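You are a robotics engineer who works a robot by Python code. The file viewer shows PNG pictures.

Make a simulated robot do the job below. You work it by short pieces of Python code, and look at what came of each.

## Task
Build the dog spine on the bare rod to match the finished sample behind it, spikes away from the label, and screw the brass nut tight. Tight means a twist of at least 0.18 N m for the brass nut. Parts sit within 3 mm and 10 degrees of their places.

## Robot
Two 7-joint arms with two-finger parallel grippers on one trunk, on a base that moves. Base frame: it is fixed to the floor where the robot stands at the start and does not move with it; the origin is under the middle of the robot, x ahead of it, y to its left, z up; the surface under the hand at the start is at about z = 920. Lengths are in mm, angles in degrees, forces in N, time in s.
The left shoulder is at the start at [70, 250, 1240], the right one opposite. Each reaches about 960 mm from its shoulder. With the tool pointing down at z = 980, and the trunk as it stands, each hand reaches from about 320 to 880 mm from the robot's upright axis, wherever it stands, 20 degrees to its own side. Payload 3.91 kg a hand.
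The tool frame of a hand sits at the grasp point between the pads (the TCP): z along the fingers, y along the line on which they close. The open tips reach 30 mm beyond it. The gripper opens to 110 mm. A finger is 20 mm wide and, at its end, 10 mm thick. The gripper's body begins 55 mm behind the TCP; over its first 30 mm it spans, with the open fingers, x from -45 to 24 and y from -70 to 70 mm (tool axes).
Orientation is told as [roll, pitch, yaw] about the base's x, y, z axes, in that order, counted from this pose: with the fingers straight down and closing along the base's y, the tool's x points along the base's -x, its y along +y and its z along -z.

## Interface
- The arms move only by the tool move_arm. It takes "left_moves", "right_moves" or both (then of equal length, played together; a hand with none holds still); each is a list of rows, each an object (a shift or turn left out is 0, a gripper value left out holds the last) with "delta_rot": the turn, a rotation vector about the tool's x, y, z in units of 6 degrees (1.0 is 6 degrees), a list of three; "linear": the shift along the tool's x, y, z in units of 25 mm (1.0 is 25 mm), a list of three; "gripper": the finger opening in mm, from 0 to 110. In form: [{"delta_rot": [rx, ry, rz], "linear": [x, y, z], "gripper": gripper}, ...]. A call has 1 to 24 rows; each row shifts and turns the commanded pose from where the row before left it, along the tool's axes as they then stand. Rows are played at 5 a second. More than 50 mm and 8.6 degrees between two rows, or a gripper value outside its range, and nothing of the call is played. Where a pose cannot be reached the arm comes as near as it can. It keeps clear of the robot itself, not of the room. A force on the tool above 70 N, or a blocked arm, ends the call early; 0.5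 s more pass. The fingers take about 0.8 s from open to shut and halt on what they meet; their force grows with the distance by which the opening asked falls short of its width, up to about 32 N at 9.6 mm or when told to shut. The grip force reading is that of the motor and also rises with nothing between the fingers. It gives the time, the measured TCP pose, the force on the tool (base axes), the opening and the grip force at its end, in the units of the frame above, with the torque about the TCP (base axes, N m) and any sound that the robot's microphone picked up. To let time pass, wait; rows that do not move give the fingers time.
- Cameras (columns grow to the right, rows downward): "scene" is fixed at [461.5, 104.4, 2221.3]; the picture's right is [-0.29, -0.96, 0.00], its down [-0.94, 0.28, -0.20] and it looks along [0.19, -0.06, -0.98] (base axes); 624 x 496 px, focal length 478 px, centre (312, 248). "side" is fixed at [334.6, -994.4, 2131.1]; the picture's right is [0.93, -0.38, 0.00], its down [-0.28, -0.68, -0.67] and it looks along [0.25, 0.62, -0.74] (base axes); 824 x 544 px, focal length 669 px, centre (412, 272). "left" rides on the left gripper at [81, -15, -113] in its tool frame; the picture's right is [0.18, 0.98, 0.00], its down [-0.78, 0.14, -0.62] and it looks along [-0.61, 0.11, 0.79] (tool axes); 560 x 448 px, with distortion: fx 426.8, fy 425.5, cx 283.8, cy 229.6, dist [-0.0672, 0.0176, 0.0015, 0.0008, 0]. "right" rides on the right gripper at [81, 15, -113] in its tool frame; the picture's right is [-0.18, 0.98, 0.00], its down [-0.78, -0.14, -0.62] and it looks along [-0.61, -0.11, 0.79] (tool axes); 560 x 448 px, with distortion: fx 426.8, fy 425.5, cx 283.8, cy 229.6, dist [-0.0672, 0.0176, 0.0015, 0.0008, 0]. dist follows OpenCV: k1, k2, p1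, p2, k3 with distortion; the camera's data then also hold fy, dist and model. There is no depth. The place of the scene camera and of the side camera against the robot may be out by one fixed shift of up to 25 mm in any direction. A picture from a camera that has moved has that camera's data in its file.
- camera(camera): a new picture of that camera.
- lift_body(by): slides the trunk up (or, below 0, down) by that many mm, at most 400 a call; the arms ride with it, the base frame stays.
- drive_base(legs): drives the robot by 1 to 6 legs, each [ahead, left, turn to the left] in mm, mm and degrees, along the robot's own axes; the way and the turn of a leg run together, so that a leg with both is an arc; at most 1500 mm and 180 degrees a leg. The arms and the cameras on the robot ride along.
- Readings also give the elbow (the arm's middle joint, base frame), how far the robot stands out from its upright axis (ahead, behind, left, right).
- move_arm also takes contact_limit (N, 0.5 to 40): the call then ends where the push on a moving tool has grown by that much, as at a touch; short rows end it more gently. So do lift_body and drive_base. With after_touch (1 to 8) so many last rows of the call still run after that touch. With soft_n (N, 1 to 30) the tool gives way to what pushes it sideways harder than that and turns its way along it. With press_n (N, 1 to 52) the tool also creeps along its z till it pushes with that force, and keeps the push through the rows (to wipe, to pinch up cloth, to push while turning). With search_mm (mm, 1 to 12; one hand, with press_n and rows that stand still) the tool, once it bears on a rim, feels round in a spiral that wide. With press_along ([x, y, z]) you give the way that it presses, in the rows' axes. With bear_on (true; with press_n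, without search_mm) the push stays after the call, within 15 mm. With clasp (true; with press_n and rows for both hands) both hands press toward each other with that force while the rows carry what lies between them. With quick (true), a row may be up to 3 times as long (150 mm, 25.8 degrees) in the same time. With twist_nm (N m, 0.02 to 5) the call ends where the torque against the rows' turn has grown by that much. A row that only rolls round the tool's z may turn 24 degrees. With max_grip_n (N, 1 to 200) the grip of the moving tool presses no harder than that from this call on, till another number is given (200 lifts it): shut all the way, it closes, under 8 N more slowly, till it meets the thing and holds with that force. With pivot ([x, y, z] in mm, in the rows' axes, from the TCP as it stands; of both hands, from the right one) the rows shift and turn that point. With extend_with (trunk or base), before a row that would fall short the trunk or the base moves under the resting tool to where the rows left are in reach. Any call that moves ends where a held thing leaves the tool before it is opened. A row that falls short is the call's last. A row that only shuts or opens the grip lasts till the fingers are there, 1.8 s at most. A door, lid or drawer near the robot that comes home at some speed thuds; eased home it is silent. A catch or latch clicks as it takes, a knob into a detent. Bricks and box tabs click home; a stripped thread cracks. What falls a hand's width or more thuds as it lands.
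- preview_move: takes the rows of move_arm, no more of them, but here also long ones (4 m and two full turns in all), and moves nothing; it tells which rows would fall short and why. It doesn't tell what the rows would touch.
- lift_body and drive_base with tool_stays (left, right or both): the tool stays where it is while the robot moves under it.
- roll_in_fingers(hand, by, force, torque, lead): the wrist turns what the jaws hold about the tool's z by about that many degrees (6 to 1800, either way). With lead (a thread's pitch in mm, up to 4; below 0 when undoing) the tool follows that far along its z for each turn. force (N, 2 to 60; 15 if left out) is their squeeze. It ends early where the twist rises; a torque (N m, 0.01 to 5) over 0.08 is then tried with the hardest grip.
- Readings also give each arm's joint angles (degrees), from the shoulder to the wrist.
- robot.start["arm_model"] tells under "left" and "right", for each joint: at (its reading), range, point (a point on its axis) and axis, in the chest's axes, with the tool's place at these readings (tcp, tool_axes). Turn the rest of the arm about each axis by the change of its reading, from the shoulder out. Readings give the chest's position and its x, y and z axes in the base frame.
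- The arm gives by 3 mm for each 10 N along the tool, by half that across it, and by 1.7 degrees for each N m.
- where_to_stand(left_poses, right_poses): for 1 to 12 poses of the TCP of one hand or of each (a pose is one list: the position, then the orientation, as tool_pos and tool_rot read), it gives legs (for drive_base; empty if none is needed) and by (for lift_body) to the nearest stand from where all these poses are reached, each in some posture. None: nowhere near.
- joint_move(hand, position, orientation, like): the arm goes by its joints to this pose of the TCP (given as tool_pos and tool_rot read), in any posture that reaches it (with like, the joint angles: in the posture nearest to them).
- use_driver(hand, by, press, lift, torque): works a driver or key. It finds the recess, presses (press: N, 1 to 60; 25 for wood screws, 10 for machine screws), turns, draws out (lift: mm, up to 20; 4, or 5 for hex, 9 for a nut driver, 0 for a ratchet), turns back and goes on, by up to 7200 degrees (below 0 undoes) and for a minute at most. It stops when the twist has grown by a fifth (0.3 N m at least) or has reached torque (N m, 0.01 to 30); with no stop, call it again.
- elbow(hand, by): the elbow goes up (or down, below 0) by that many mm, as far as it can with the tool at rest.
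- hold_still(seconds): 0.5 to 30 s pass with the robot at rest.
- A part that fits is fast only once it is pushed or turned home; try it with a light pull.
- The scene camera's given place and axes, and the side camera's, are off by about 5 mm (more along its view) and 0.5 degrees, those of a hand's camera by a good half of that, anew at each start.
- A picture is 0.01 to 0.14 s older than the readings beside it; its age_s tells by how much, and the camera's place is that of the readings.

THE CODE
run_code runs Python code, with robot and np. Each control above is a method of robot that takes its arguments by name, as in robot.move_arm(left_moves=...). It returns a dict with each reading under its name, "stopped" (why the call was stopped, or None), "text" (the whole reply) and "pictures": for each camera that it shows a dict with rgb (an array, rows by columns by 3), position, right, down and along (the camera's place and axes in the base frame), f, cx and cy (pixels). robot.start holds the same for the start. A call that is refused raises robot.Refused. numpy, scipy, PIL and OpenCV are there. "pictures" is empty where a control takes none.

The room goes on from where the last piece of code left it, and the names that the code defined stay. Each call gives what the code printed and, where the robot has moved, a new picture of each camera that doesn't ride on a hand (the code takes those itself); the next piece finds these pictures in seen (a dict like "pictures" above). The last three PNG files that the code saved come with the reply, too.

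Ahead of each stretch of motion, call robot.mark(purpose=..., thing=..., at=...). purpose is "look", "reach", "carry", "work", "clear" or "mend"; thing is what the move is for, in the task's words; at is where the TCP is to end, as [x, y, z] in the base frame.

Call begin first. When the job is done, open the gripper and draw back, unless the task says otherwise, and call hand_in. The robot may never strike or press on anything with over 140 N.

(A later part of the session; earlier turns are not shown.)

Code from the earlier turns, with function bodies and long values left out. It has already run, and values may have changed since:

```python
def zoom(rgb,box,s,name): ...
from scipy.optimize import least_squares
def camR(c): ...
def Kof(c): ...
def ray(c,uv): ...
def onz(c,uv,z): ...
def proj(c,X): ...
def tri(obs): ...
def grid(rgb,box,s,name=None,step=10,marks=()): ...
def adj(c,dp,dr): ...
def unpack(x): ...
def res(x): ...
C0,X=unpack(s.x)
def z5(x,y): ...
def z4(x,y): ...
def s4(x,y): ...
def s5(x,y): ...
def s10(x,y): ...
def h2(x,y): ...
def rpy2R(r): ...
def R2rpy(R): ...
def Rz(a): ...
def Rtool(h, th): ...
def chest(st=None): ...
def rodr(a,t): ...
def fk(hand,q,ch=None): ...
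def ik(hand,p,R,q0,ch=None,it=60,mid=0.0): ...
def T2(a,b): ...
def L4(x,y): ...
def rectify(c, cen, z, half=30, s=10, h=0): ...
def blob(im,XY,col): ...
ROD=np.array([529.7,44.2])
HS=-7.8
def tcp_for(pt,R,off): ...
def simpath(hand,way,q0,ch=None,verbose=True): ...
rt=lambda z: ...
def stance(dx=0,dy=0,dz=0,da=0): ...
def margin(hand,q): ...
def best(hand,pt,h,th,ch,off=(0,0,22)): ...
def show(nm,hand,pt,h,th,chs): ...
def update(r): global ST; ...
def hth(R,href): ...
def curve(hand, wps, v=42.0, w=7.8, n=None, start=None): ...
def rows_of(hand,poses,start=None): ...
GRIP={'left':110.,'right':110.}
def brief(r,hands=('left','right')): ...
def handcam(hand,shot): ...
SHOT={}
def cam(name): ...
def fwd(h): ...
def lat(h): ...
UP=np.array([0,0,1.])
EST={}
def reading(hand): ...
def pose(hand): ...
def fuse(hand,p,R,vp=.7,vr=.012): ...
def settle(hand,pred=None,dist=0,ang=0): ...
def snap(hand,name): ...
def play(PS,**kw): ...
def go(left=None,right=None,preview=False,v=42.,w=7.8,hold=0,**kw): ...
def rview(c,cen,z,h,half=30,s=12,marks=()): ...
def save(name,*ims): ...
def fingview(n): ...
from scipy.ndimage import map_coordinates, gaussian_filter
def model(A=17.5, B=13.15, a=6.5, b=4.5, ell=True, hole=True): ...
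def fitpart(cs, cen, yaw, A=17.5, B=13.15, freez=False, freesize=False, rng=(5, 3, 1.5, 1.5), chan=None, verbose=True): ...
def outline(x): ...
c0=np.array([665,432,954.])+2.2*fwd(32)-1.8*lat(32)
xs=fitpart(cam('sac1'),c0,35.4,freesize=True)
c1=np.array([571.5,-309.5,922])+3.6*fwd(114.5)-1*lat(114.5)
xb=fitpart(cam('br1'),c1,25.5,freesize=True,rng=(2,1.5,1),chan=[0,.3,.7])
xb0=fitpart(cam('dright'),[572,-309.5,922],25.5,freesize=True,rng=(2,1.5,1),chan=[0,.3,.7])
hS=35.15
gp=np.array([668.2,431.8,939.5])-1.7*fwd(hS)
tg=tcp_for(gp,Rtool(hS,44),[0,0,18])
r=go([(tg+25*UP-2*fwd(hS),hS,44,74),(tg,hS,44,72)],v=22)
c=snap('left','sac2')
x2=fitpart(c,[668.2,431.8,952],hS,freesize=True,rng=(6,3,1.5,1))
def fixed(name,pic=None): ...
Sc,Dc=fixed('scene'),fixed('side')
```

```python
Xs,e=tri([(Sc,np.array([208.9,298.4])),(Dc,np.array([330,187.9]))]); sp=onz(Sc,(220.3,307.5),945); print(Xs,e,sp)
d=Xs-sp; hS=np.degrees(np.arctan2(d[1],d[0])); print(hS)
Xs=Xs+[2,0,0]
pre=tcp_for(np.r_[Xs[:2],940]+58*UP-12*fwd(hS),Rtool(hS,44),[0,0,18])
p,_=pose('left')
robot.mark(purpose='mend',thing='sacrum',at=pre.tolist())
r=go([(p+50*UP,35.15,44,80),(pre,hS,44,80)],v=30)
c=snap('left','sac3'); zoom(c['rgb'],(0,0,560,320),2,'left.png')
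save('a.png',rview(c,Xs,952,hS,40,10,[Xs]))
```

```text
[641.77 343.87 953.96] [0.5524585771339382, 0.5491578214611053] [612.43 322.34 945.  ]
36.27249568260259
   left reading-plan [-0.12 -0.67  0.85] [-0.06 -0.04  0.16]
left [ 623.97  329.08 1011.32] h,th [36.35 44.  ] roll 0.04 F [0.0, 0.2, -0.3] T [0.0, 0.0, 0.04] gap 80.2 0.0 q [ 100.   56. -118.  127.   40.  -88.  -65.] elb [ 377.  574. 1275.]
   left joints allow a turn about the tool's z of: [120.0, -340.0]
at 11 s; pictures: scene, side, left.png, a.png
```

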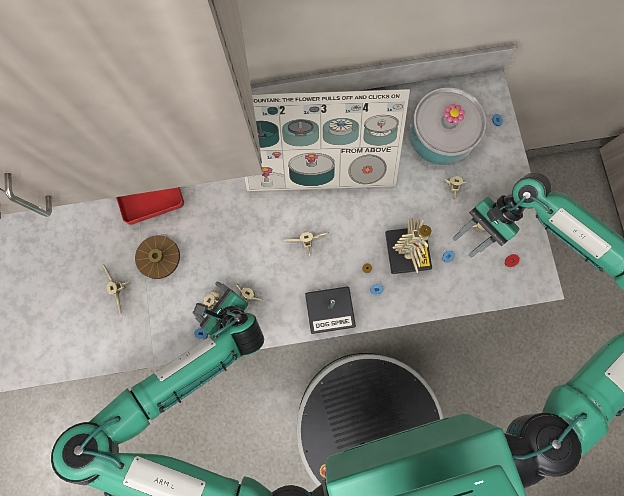

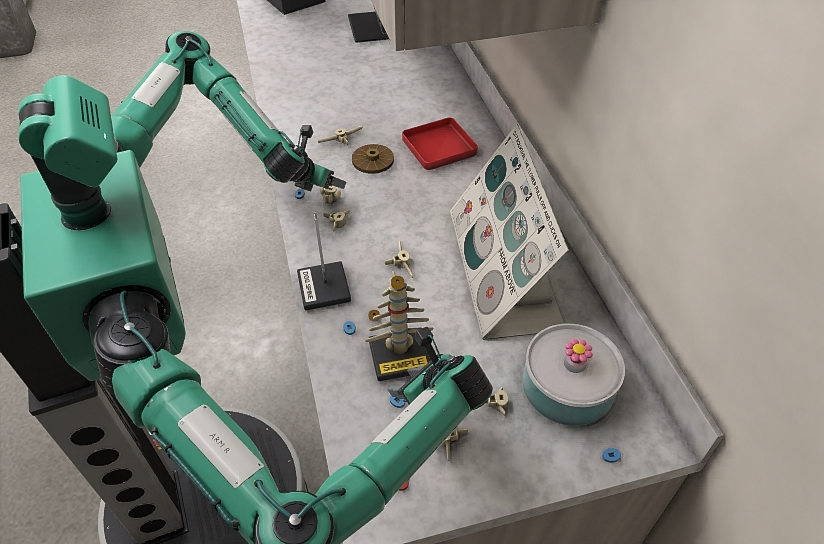

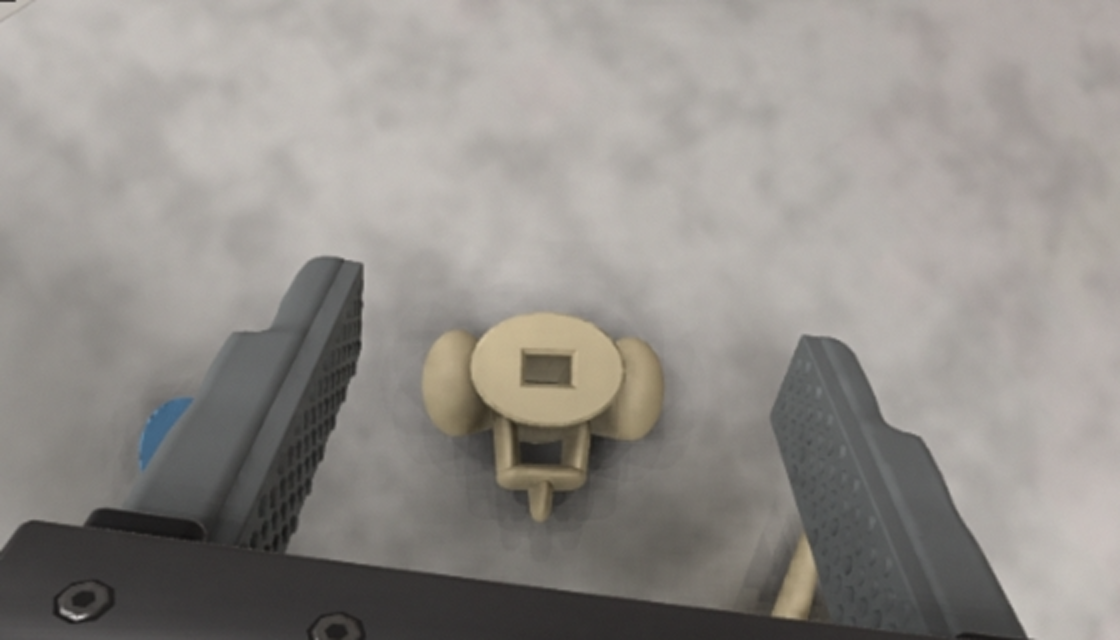

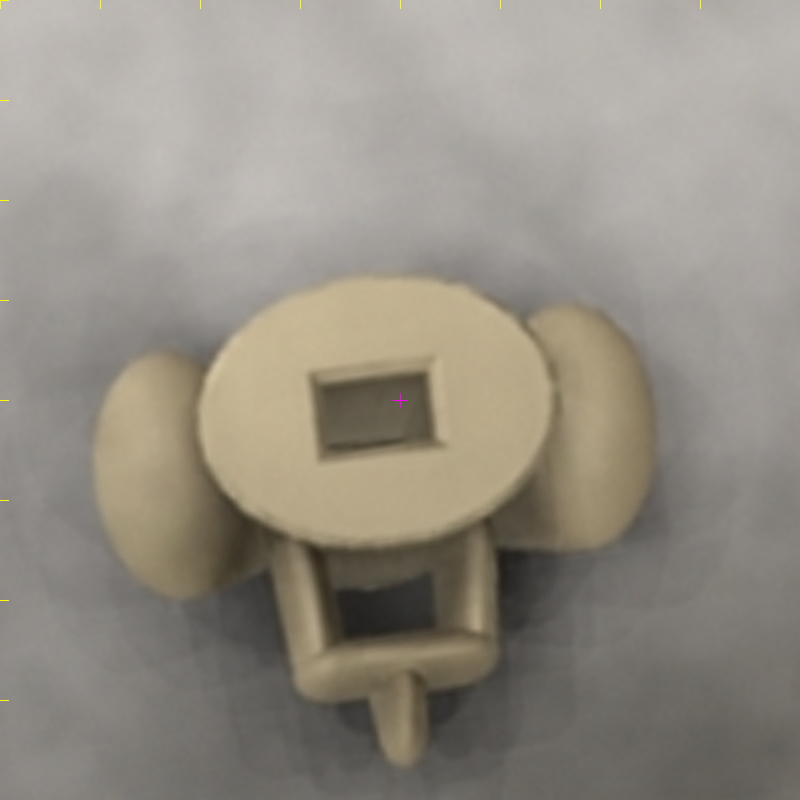

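```python
x3=fitpart(c,np.r_[Xs[:2],952]-1*fwd(hS)+2.3*lat(hS),43,freesize=True,rng=(3,2,1.5,1))
hS=x3[3]
gp=np.r_[x3[:2],939.5]-1.7*fwd(hS)
tg=tcp_for(gp,Rtool(hS,44),[0,0,18])
robot.mark(purpose='reach',thing='sacrum',at=tg.tolist())
r=go([(tg+28*UP-2*fwd(hS),hS,44,None),(tg,hS,44,None)],v=16)
c=snap('left','sac4'); zoom(c['rgb'],(0,0,560,320),2,'left.png')
x4=fitpart(c,x3[:3],hS,freesize=True,rng=(6,3,1.5,1))
x34=fitpart([cam('sac3'),c],x4[:3],hS,freesize=True,freez=True,rng=(4,2,1.5,1))
save('a.png',rview(c,x4,952,hS,40,10,outline(x4)))
```

```text
fit [641.31 345.23 952.    43.24  17.71  13.5    6.03   4.38] median resid 0.12
   left reading-plan [ 2.24  0.31 -2.35] [0.05 0.05 0.02]
left [631.66 335.59 951.71] h,th [43.25 44.  ] roll -0.03 F [-0.4, 0.7, 0.2] T [-0.01, -0.02, 0.0] gap 80.2 0.2 q [  94.   52. -120.  121.   38.  -88.  -56.] elb [ 405.  555. 1249.]
   left joints allow a turn about the tool's z of: [130.0, -330.0]
fit [641.12 344.66 952.    43.21  17.98  13.76   6.32   4.43] median resid 0.14
fit [642.09 345.35 948.6   43.16  18.12  13.71   6.22   4.85] median resid 0.13
at 12 s; pictures: scene, side, left.png, a.png
```

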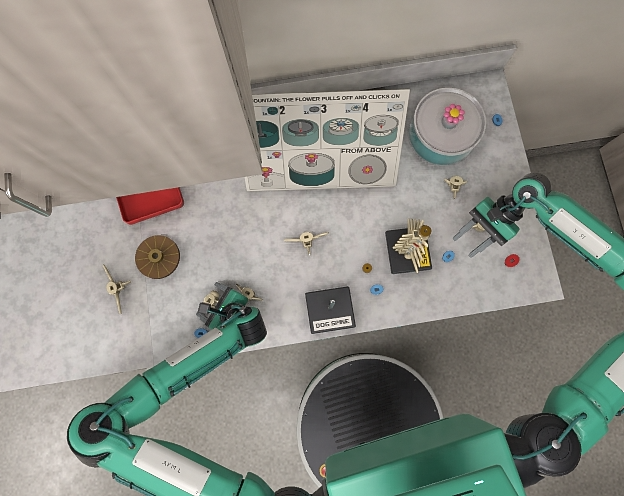

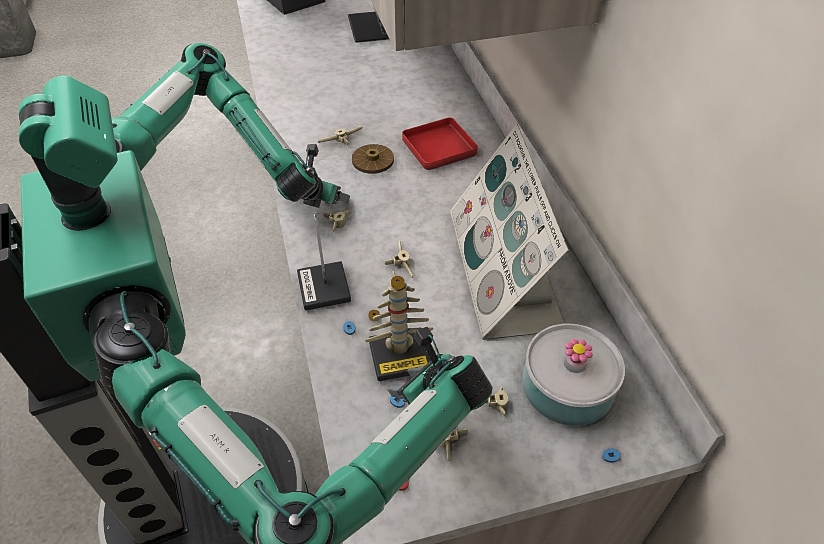

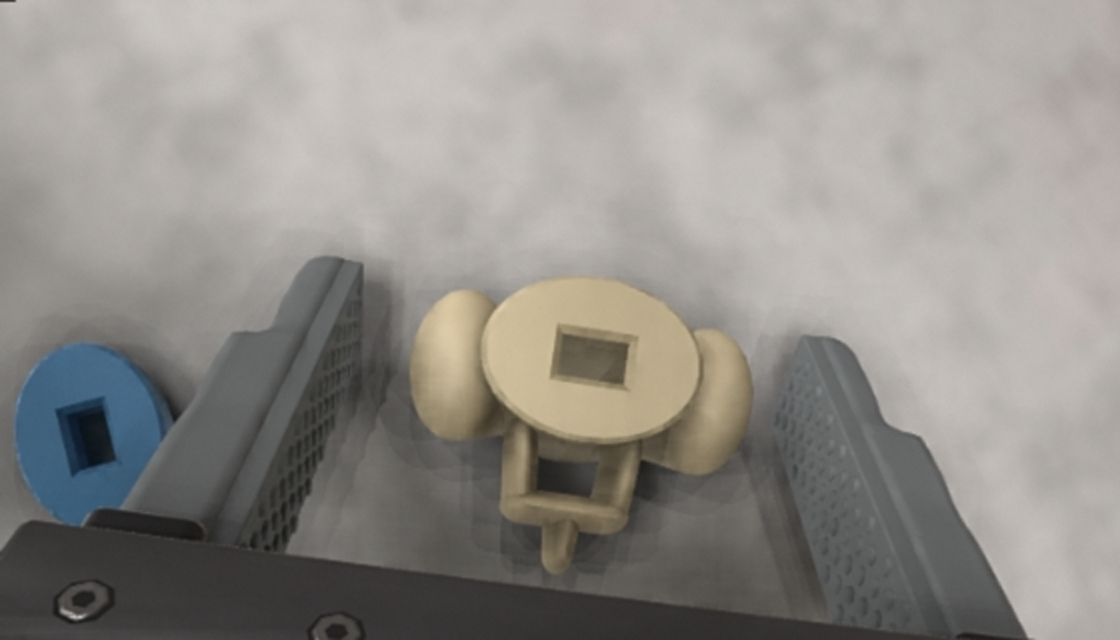

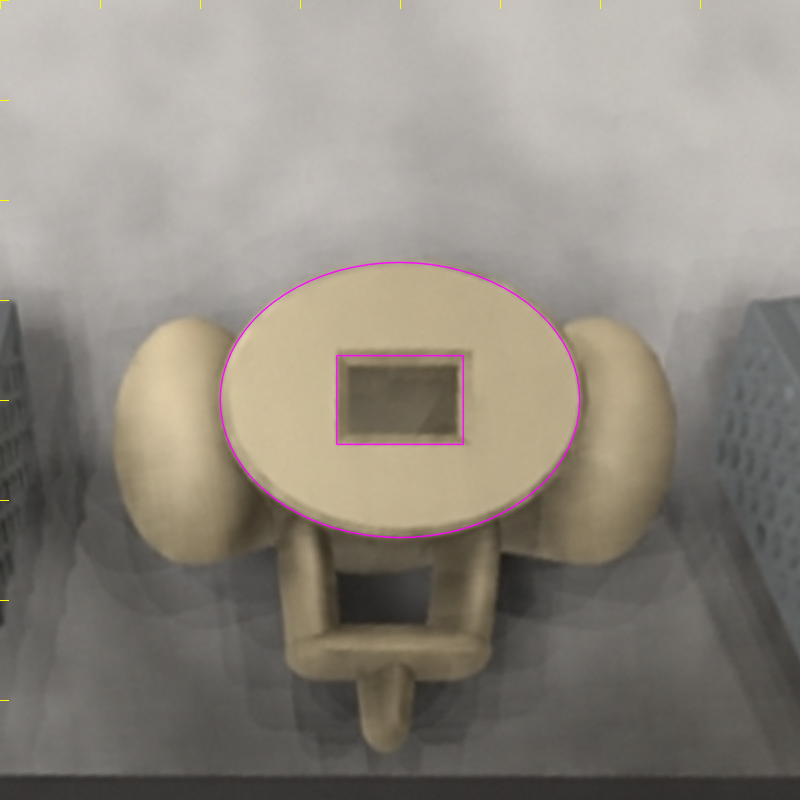

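```python
def grip(hand,g,n=None,rows=1):
    kw={'max_grip_n':n} if n else {}
    r=update(robot.move_arm(**{hand+'_moves':[{'gripper':float(g)}]*rows},**kw)); GRIP[hand]=float(g); brief(r,[hand]); return r
def intool(name,x):
    s=SHOT[name]; R=s['R']; return R.T@(x[:3]-s['p']),R.T@Rz(x[3])
def held(name,hand,prior,**kw):
    # refit the held part's top face in this picture; prior=(centre, axes) in the tool frame
    s=SHOT[name]; cen=s['p']+s['R']@prior[0]; ax=(s['R']@prior[1])[:,0]
    x=fitpart(cam(name),cen,np.degrees(np.arctan2(ax[1],ax[0])),**kw); return x,intool(name,x)
r=grip('left',0,16)
c=snap('left','sac5')
x5,H=held('sac5','left',intool('sac4',x4),A=18,B=13.75,freesize=True,rng=(6,3,1.5,1)); print(H[0])
robot.mark(purpose='carry',thing='sacrum',at=[542,43,1210])
pl,pr=pose('left'),pose('right')
r=update(robot.lift_body(by=100,tool_stays='right')); settle('left',(pl[0]+100*UP,pl[1]),200); settle('right',pr,200); brief(r)
c=snap('left','sac6'); x6,H6=held('sac6','left',H,A=18,B=13.75,freesize=True,rng=(4,3,1.5,1)); print(H6[0])
save('a.png',rview(cam('sac5'),x5,x5[2],hS,40,8,outline(x5)),rview(c,x6,x6[2],hS,40,8,outline(x6)))
HR=172.2
def tcp_hole(xy,z,h,th,H): return tcp_for(np.r_[xy[:2],z],Rtool(h,th),H[0])
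hov=tcp_hole(ROD-28*fwd(HR)[:2],1161+38+22,HR,44,H6); print(hov)
WL=[([620,200,1190],100,44,None),(hov,HR,44,None)]
go(WL,preview=True)
```

```text
left [631.64 335.76 951.79] h,th [43.25 44.  ] roll -0.03 F [1.1, 0.6, 2.9] T [0.03, -0.04, -0.02] gap 57.4 14.6 q [  93.   52. -120.  121.   37.  -88.  -56.] elb [ 403.  557. 1243.]
   left joints allow a turn about the tool's z of: [130.0, -330.0]
fit [640.99 344.75 951.89  43.49  18.07  13.22   6.33   4.73] median resid 0.13
[ 9.39 -0.25  8.78]
   left reading-plan [ 0.4   2.24 -1.79] [ 0.08  0.08 -0.02]
   right reading-plan [ 1.16  0.57 -0.05] [-0.04 -0.07 -0.08]
left [ 631.99  336.83 1050.84] h,th [43.25 44.  ] roll -0.09 F [0.2, 0.4, -0.2] T [-0.03, 0.01, -0.03] gap 57.4 14.9 q [  94.   52. -120.  121.   38.  -88.  -56.] elb [ 399.  556. 1348.]
right [ 585.44 -339.48 1031.62] h,th [114.29  43.83] roll 0.13 F [-0.2, 1.1, 1.1] T [0.01, 0.0, 0.0] gap 45.9 0.1 q [ 70.  66. -89.  93. -54.  75. -99.] elb [ 315. -608. 1281.]
fit [ 640.88  345.58 1050.91   42.69   18.06   13.72    6.37    3.53] median resid 0.14
[ 9.11 -0.21  8.51]
[ 569.82   38.92 1220.79]
rows 18
every row is in reach
at 16 s; pictures: scene, side, a.png
```

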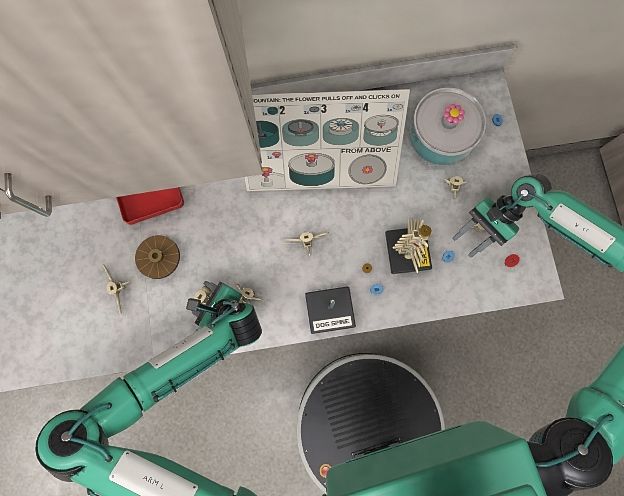

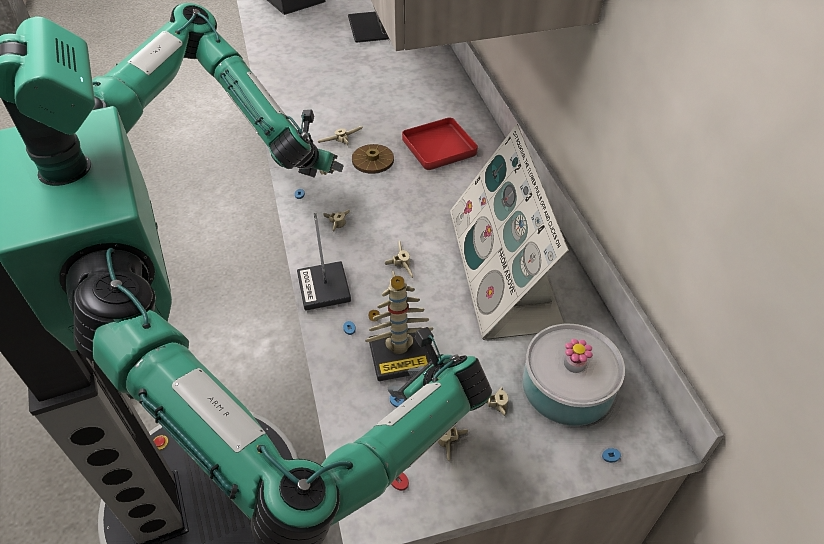

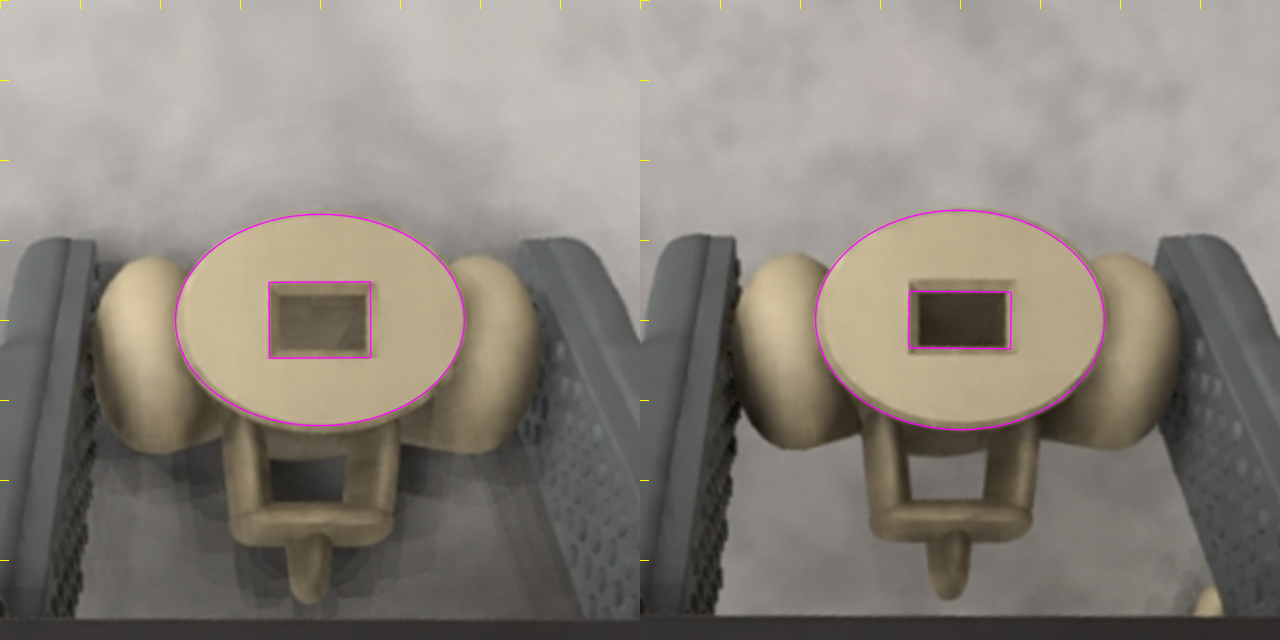

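```python
H=( (H[0]+H6[0])/2, Rtool(0,44).T@Rz(0) )
hov=tcp_hole(ROD-46*fwd(HR)[:2],1161+38+15,HR,44,H); print(hov)
WL=[([622,205,1185],100,44,None),(hov,HR,44,None)]
robot.mark(purpose='carry',thing='sacrum',at=hov.tolist())
r=go(WL)
c=snap('left','sac7'); x7,H7=held('sac7','left',H,A=18,B=13.75,freesize=True,rng=(4,3,1.5,1)); print(H7[0])
grid(c['rgb'],(0,0,560,320),2,'left.png',50,[proj(c,[*ROD,1161]),proj(c,[*ROD,938])])
save('a.png',rview(c,ROD,1161,HR,25,16,[ROD]))
```

```text
[ 587.85   36.47 1213.79]
   left reading-plan [ 0.15  0.13 -0.39] [0.23 0.07 0.19]
left [ 587.93   36.53 1213.59] h,th [172.33  44.07] roll 0.15 F [-0.2, 0.1, -0.4] T [-0.01, -0.02, 0.01] gap 57.4 14.4 q [ 109.   12. -118.   80.  147. -100.   50.] elb [ 520.  319. 1462.]
   left joints allow a turn about the tool's z of: [230.0, -130.0]
fit [ 575.54   38.93 1214.06  173.08   17.56   13.4     6.79    4.47] median resid 0.13
[9.48 0.26 8.87]
at 21 s; pictures: scene, side, left.png, a.png
```

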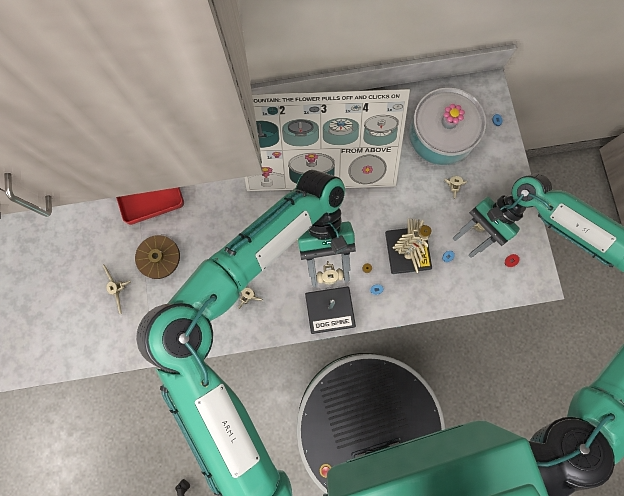

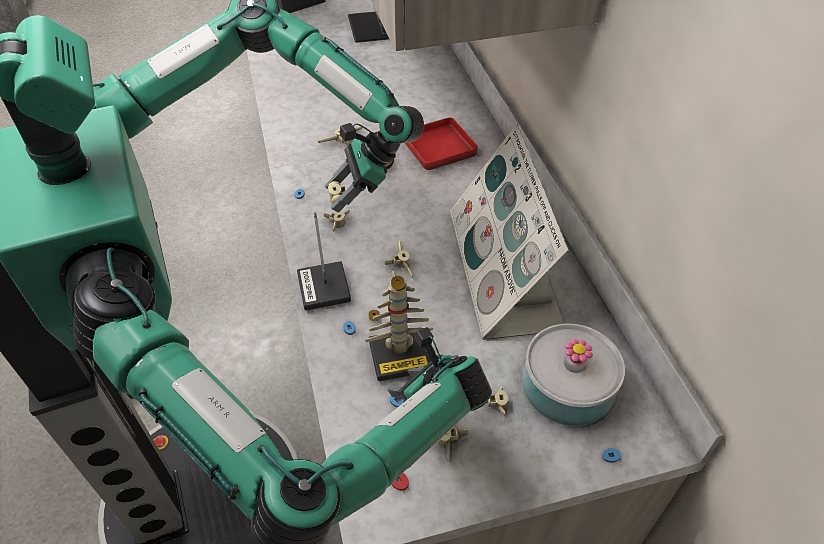

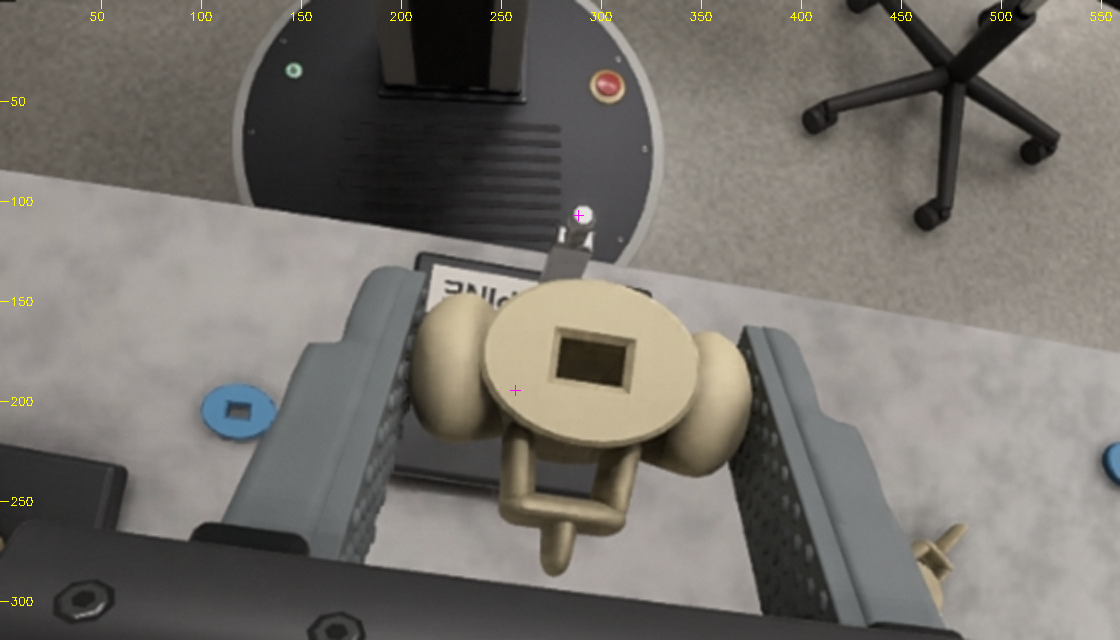

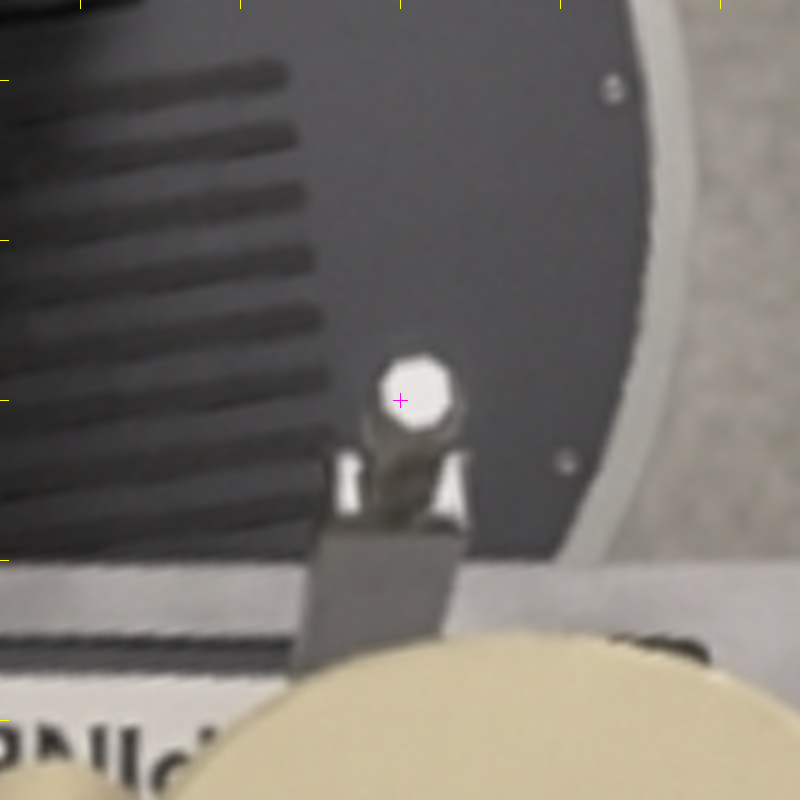

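```python
Sc,Dc=fixed('scene'),fixed('side')
holeW=SHOT['sac7']['p']+SHOT['sac7']['R']@H[0]
save('a.png',grid(Sc['rgb'],(310,260,355,315),14,None,10,[proj(Sc,holeW),proj(Sc,[*ROD,1161])]),grid(Dc['rgb'],(303,175,353,230),14,None,10,[proj(Dc,holeW),proj(Dc,[*ROD,1161])]))
tip=np.r_[ROD,1161]+.5*fwd(HR)-1.0*lat(HR); uvtip=proj(c,tip)
for z in (1157,1159,1161,1163): print(onz(c,uvtip,z))
cr=cam('dright')
save('b.png',rview(cr,ROD,937,HS,70,6,[ROD]),rview(c,ROD,937,HS,70,6,[ROD]))
```

```text
[ 527.71   45.84 1157.  ]
[ 528.53   45.55 1159.  ]
[ 529.34   45.26 1161.  ]
[ 530.16   44.97 1163.  ]
at 21 s; pictures: a.png, b.png
```

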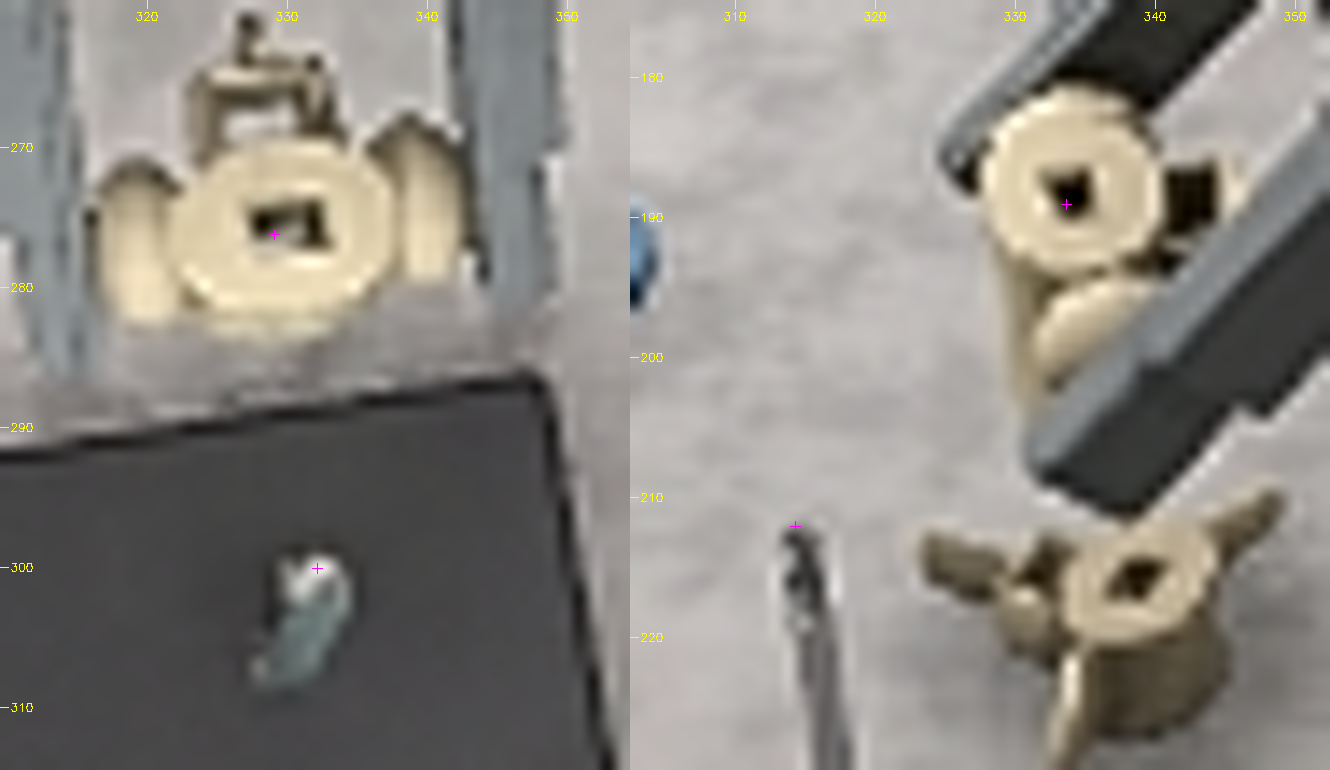

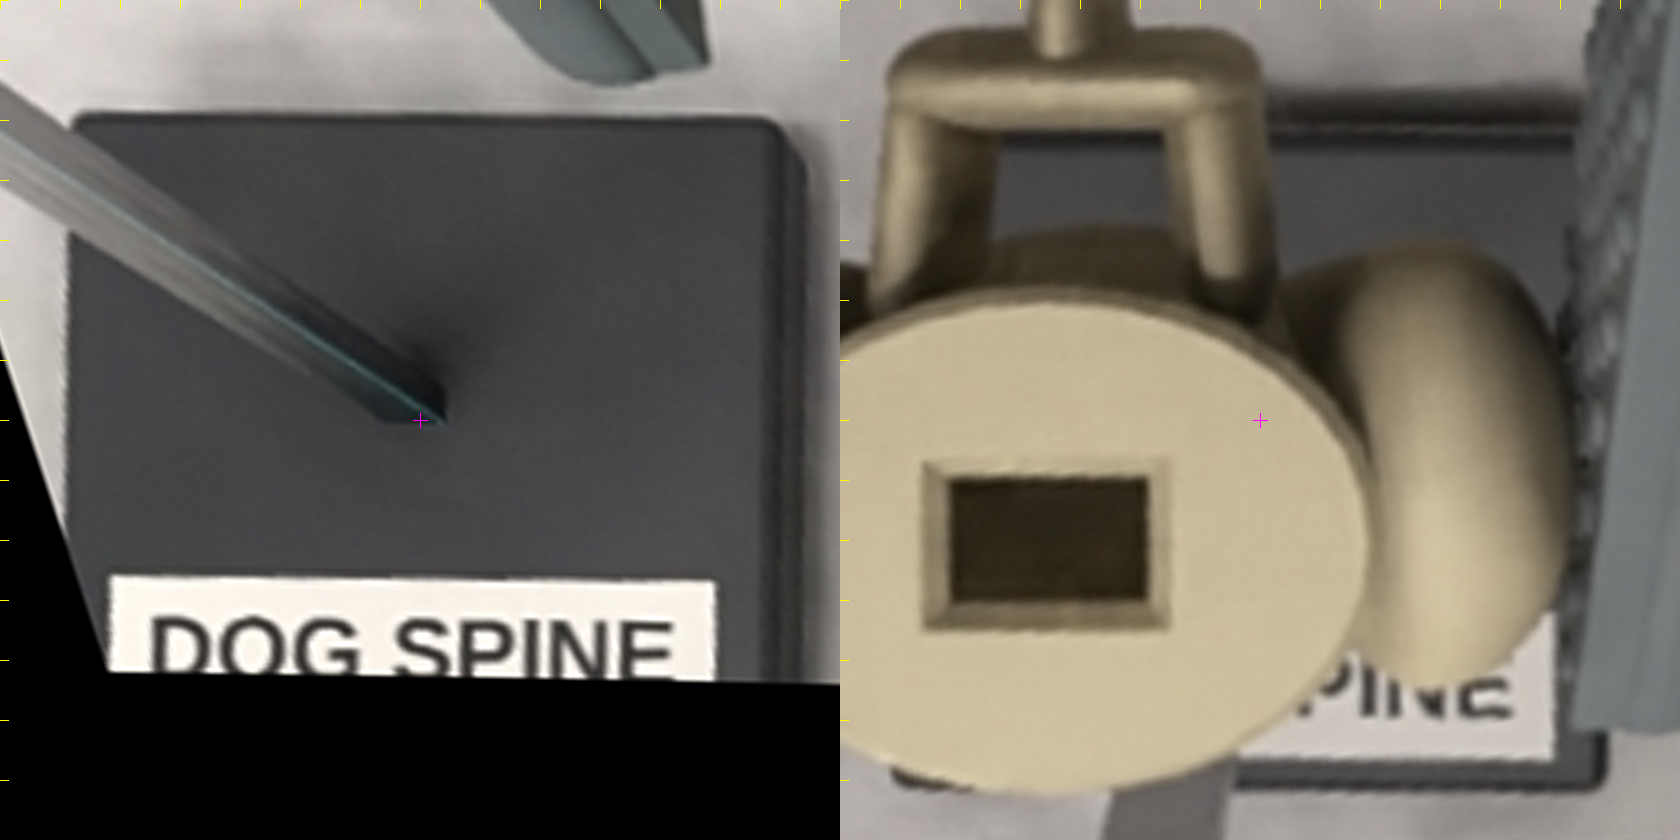

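```python
xsS=fitpart(Sc,holeW+[1.5,-1.5,0],HR,A=18,B=13.75,rng=(1.5,1,1),verbose=True); xsD=fitpart(Dc,holeW+[1,1,1],HR,A=18,B=13.75,rng=(1.5,1,1))
a,e=tri([(Sc,proj(Sc,xsS[:3])),(Dc,proj(Dc,xsD[:3]))]); print(a,e,holeW)
for v in (212.4,212.8,213.2):
    b,e=tri([(Sc,np.array([332.0,300.3])),(Dc,np.array([314.5,v]))]); print(b,e,'tip in left frame',b-a+holeW)
save('a.png',grid(Sc['rgb'],(324,293,340,311),40,None,2),grid(Dc['rgb'],(307,207,323,225),40,None,2),grid(c['rgb'],(274,98,306,134),20,None,4))
```

```text
fit [ 576.33   36.52 1214.06  167.87   18.     13.75    6.34    4.36] median resid 0.17
fit [ 577.21   40.2  1215.06  176.04   18.     13.75    6.46    4.28] median resid 0.19
[ 576.1    36.75 1218.07] [0.12602581916139244, 0.12894912958019408] [ 575.79   38.4  1214.06]
[ 529.75   44.56 1159.74] [0.13390011737315557, 0.13980939651151136] tip in left frame [ 529.44   46.21 1155.73]
[ 529.72   44.51 1158.68] [0.0851771280496774, 0.0889778516962049] tip in left frame [ 529.41   46.17 1154.67]
[ 529.69   44.46 1157.61] [0.0364991849788274, 0.038145694573868696] tip in left frame [ 529.38   46.12 1153.6 ]
at 21 s; pictures: a.png
```

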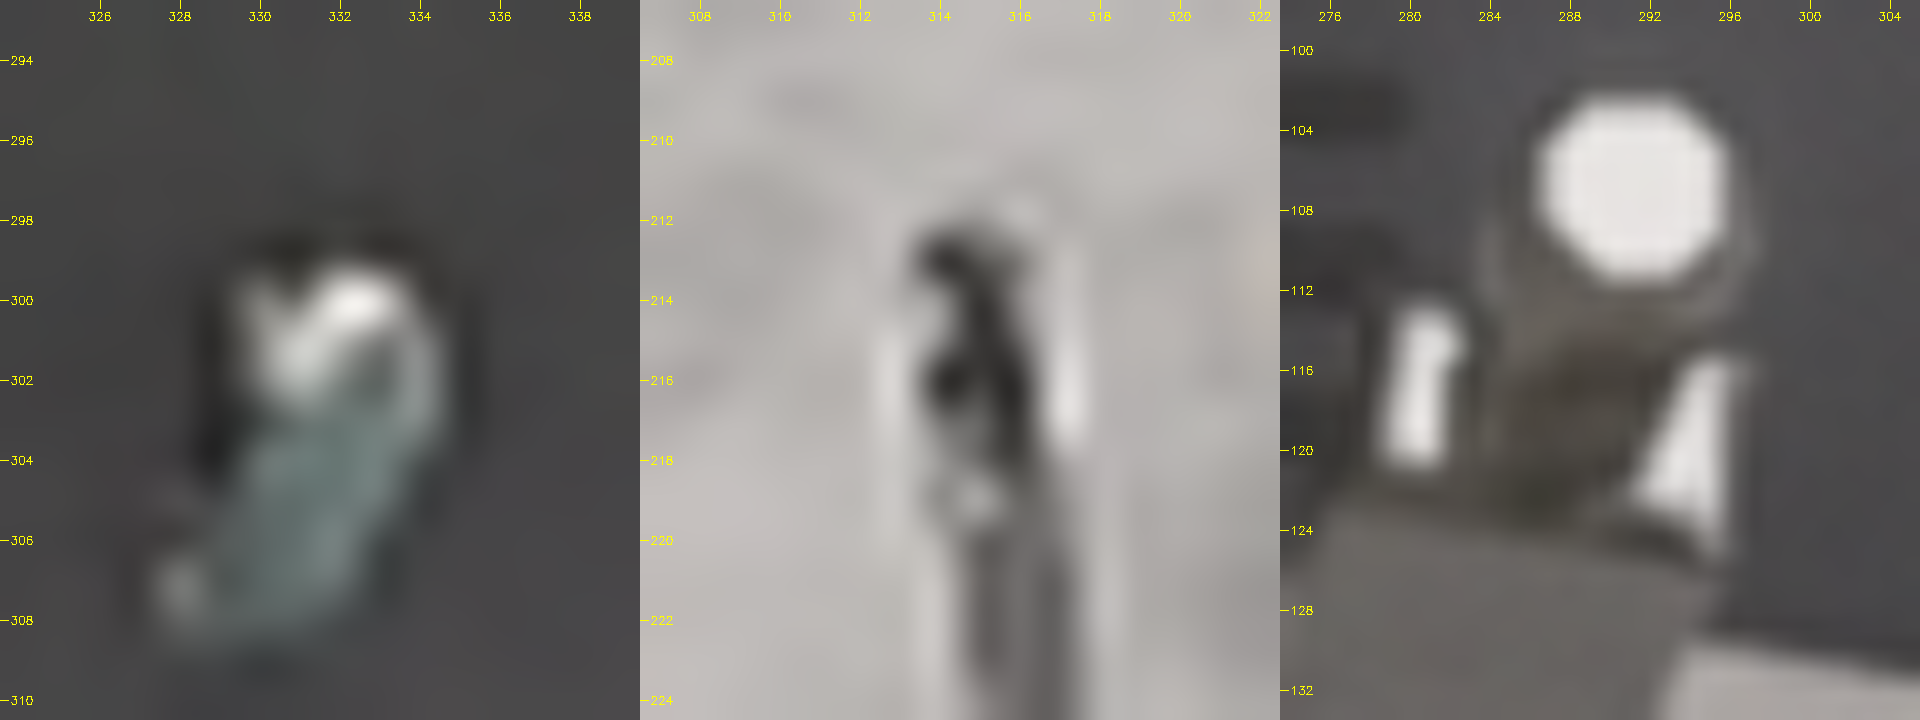

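```python
HR=171.75; RL=np.array([528.9,45.6])
over=tcp_hole(RL,1158+38+9,HR,44,H)
robot.mark(purpose='carry',thing='sacrum',at=tcp_hole(RL,974,HR,44,H).tolist())
r=go([(over+4*UP-10*fwd(HR),HR,44,None),(over,HR,44,None)],v=16)
def slide(hand,d,limit,step=5.,hold=0,**kw):
    p,R=pose(hand); d=np.array(d,float); n=min(24-hold,max(1,int(np.ceil(np.linalg.norm(d)/step))))
    ps=[(p+d*(i+1)/n,R,None) for i in range(n)]; ps+=[ps[-1]]*hold
    if limit: kw['contact_limit']=limit
    r=play({hand:ps},**kw); brief(r,[hand]); return r
r=slide('left',[0,0,-52],4,step=4,hold=3)
c=snap('left','sac8'); x8,H8=held('sac8','left',H,A=18,B=13.75,freesize=True,rng=(4,3,1.5,1)); print(H8[0])
save('a.png',rview(c,x8,x8[2],HR,35,10,outline(x8)))
```

```text
left reading-plan [-1.46 -0.51  0.21] [-0.16 -0.08 -0.01]
left [ 541.04   43.86 1204.85] h,th [171.75  43.96] roll -0.06 F [0.7, 0.3, -0.3] T [0.04, 0.02, 0.0] gap 57.4 14.4 q [ 111.   16. -118.   92.  147.  -94.   53.] elb [ 514.  343. 1468.]
   left joints allow a turn about the tool's z of: [240.0, -130.0]
STOPPED: stopped in row 9 (left hand): the force on the tool changed by as much as was asked; the commanded pose now lies on the row's line, as far along as the tool got
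left [ 541.1   44.3 1176.2] h,th [171.64  43.7 ] roll -0.14 F [2.2, 0.0, -1.0] T [-0.02, -0.01, -0.02] gap 57.4 14.6 q [ 108.   15. -118.   92.  145.  -92.   52.] elb [ 520.  339. 1456.]
   left joints allow a turn about the tool's z of: [240.0, -130.0] | stopped in row 9 (left hand): the force on the tool changed by as much as was asked; the commanded pose now lies on the row's line, as far along as the tool got
fit [ 527.79   46.77 1177.1   168.63   17.96   13.28    6.31    4.58] median resid 0.15
[9.72 0.63 9.09]
at 25 s; pictures: scene, side, a.png
```

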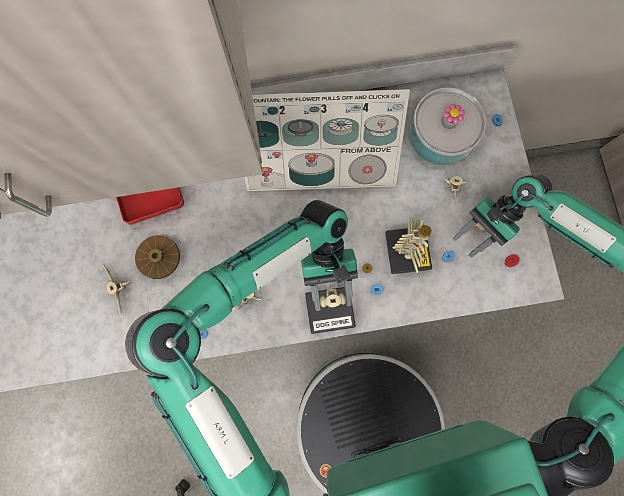

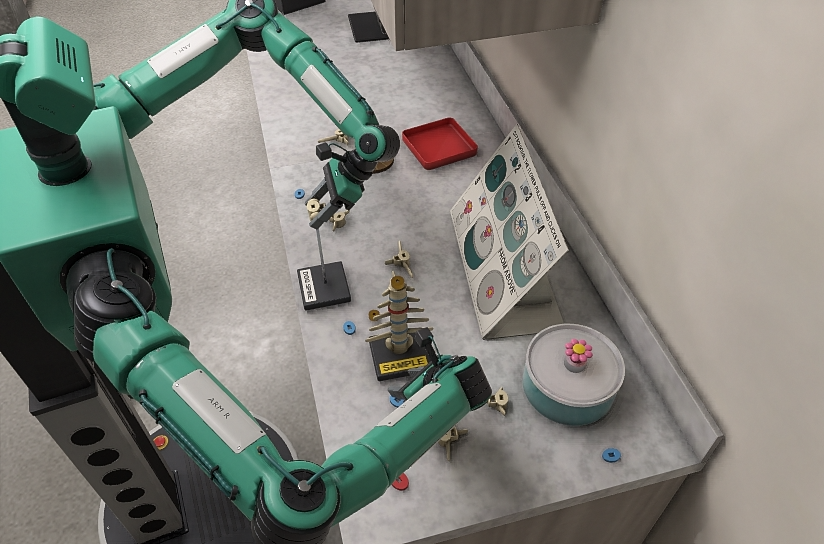

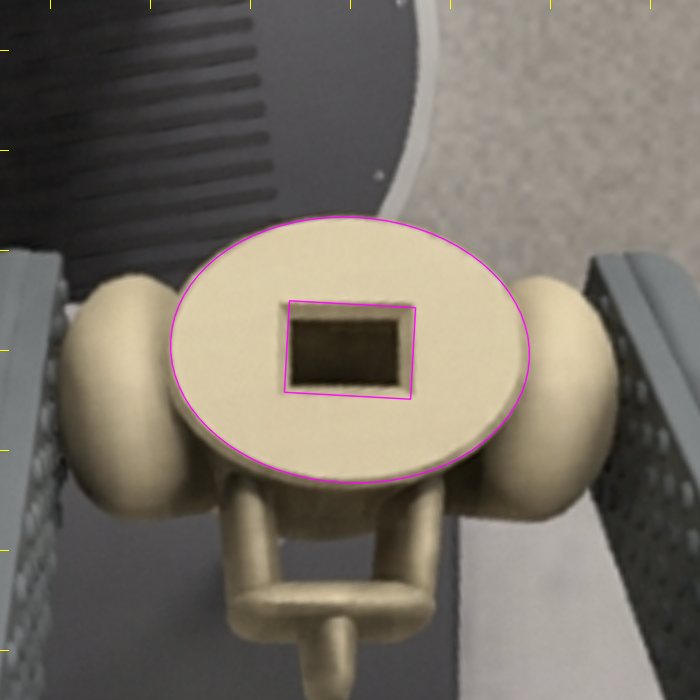

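```python
EST['left']=[np.array([541.04,43.86,1176.2]),Rtool(171.75,43.96),.3,.005]
def slide(hand,d,limit,step=5.,hold=0,first=None,**kw):
    p,R=pose(hand); e0=[x if np.isscalar(x) else x.copy() for x in EST[hand]]; d=np.array(d,float); ps=[]
    n=min(24-hold,max(1,int(np.ceil(np.linalg.norm(d)/step)))); f=np.zeros(3) if first is None else np.array(first,float)
    ps=[(p+f+d*(i+1)/n,R,None) for i in range(n)]; ps+=[ps[-1]]*hold
    if limit: kw['contact_limit']=limit
    r=play({hand:ps},**kw)
    if r.get('stopped') and "row's line" in r['stopped']:
        u=d/np.linalg.norm(d); q=reading(hand)[0]; EST[hand]=[p+f+u*((q-p-f)@u),R,max(e0[2],.4),e0[3]]
    brief(r,[hand]); return r
r=slide('left',[0,0,-40],6,step=4,hold=3,first=[.6,0,0])
c=snap('left','sac9'); save('a.png',rview(c,pose('left')[0]+pose('left')[1]@H[0],(pose('left')[0]+pose('left')[1]@H[0])[2],HR,35,10))
```

```text
left reading-plan [-0.14  1.54  1.8 ] [-0.17 -0.14 -0.01]
left [ 541.59   44.36 1136.78] h,th [171.75  43.91] roll -0.05 F [3.3, -0.6, 0.5] T [0.03, 0.04, 0.02] gap 57.4 14.9 q [ 102.   16. -117.   91.  140.  -91.   54.] elb [ 525.  341. 1416.]
   left joints allow a turn about the tool's z of: [240.0, -140.0]
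at 27 s; pictures: scene, side, a.png
```

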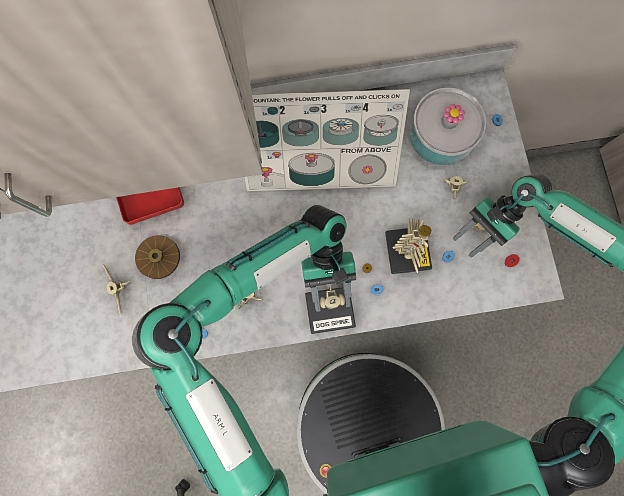

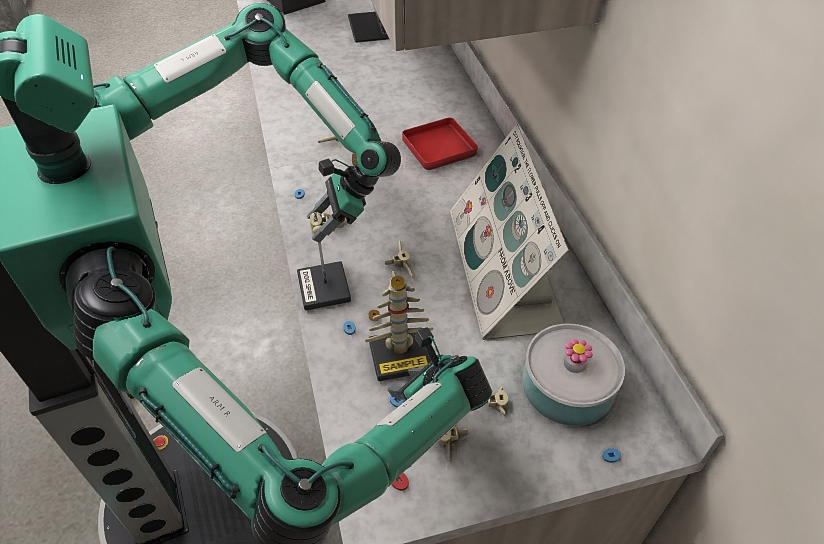

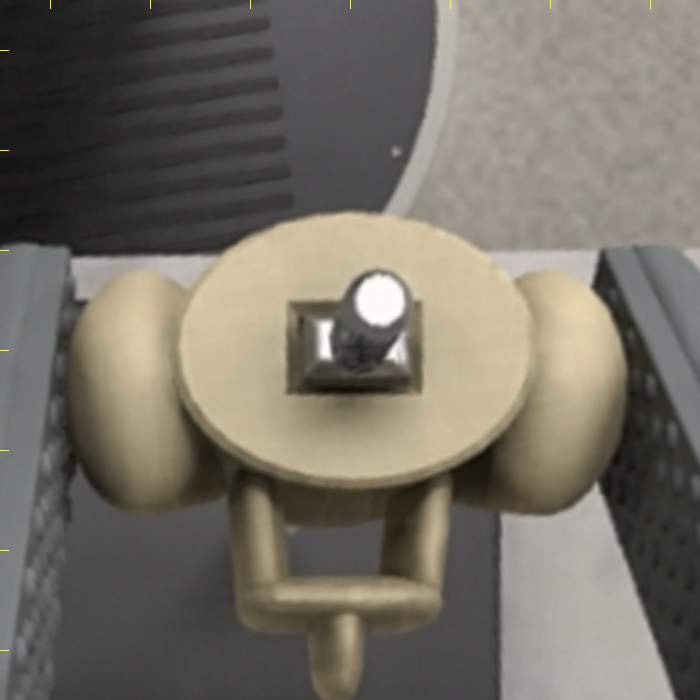

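```python
r=slide('left',[0,0,-110],7,step=6,hold=3,first=[.9,-.1,0])
c=snap('left','sac10'); zoom(c['rgb'],(0,0,560,320),2,'left.png')
Dc=fixed('side',robot.camera(camera='side')['pictures']['side']); grid(Dc['rgb'],(280,170,400,310),6,'a.png',20)
```

```text
STOPPED: stopped in row 21 (left hand): the force on the tool changed by as much as was asked; the commanded pose now lies on the row's line, as far along as the tool got
left [ 542.43   44.12 1030.2 ] h,th [171.75  43.91] roll -0.05 F [1.6, -0.4, -0.5] T [-0.01, -0.07, -0.01] gap 57.4 14.6 q [  92.   13. -120.   86.  133.  -86.   50.] elb [ 535.  325. 1348.]
   left joints allow a turn about the tool's z of: [230.0, -140.0] | stopped in row 21 (left hand): the force on the tool changed by as much as was asked; the commanded pose now lies on the row's line, as far along as the tool got
at 33 s; pictures: scene, side, left.png, a.png
```

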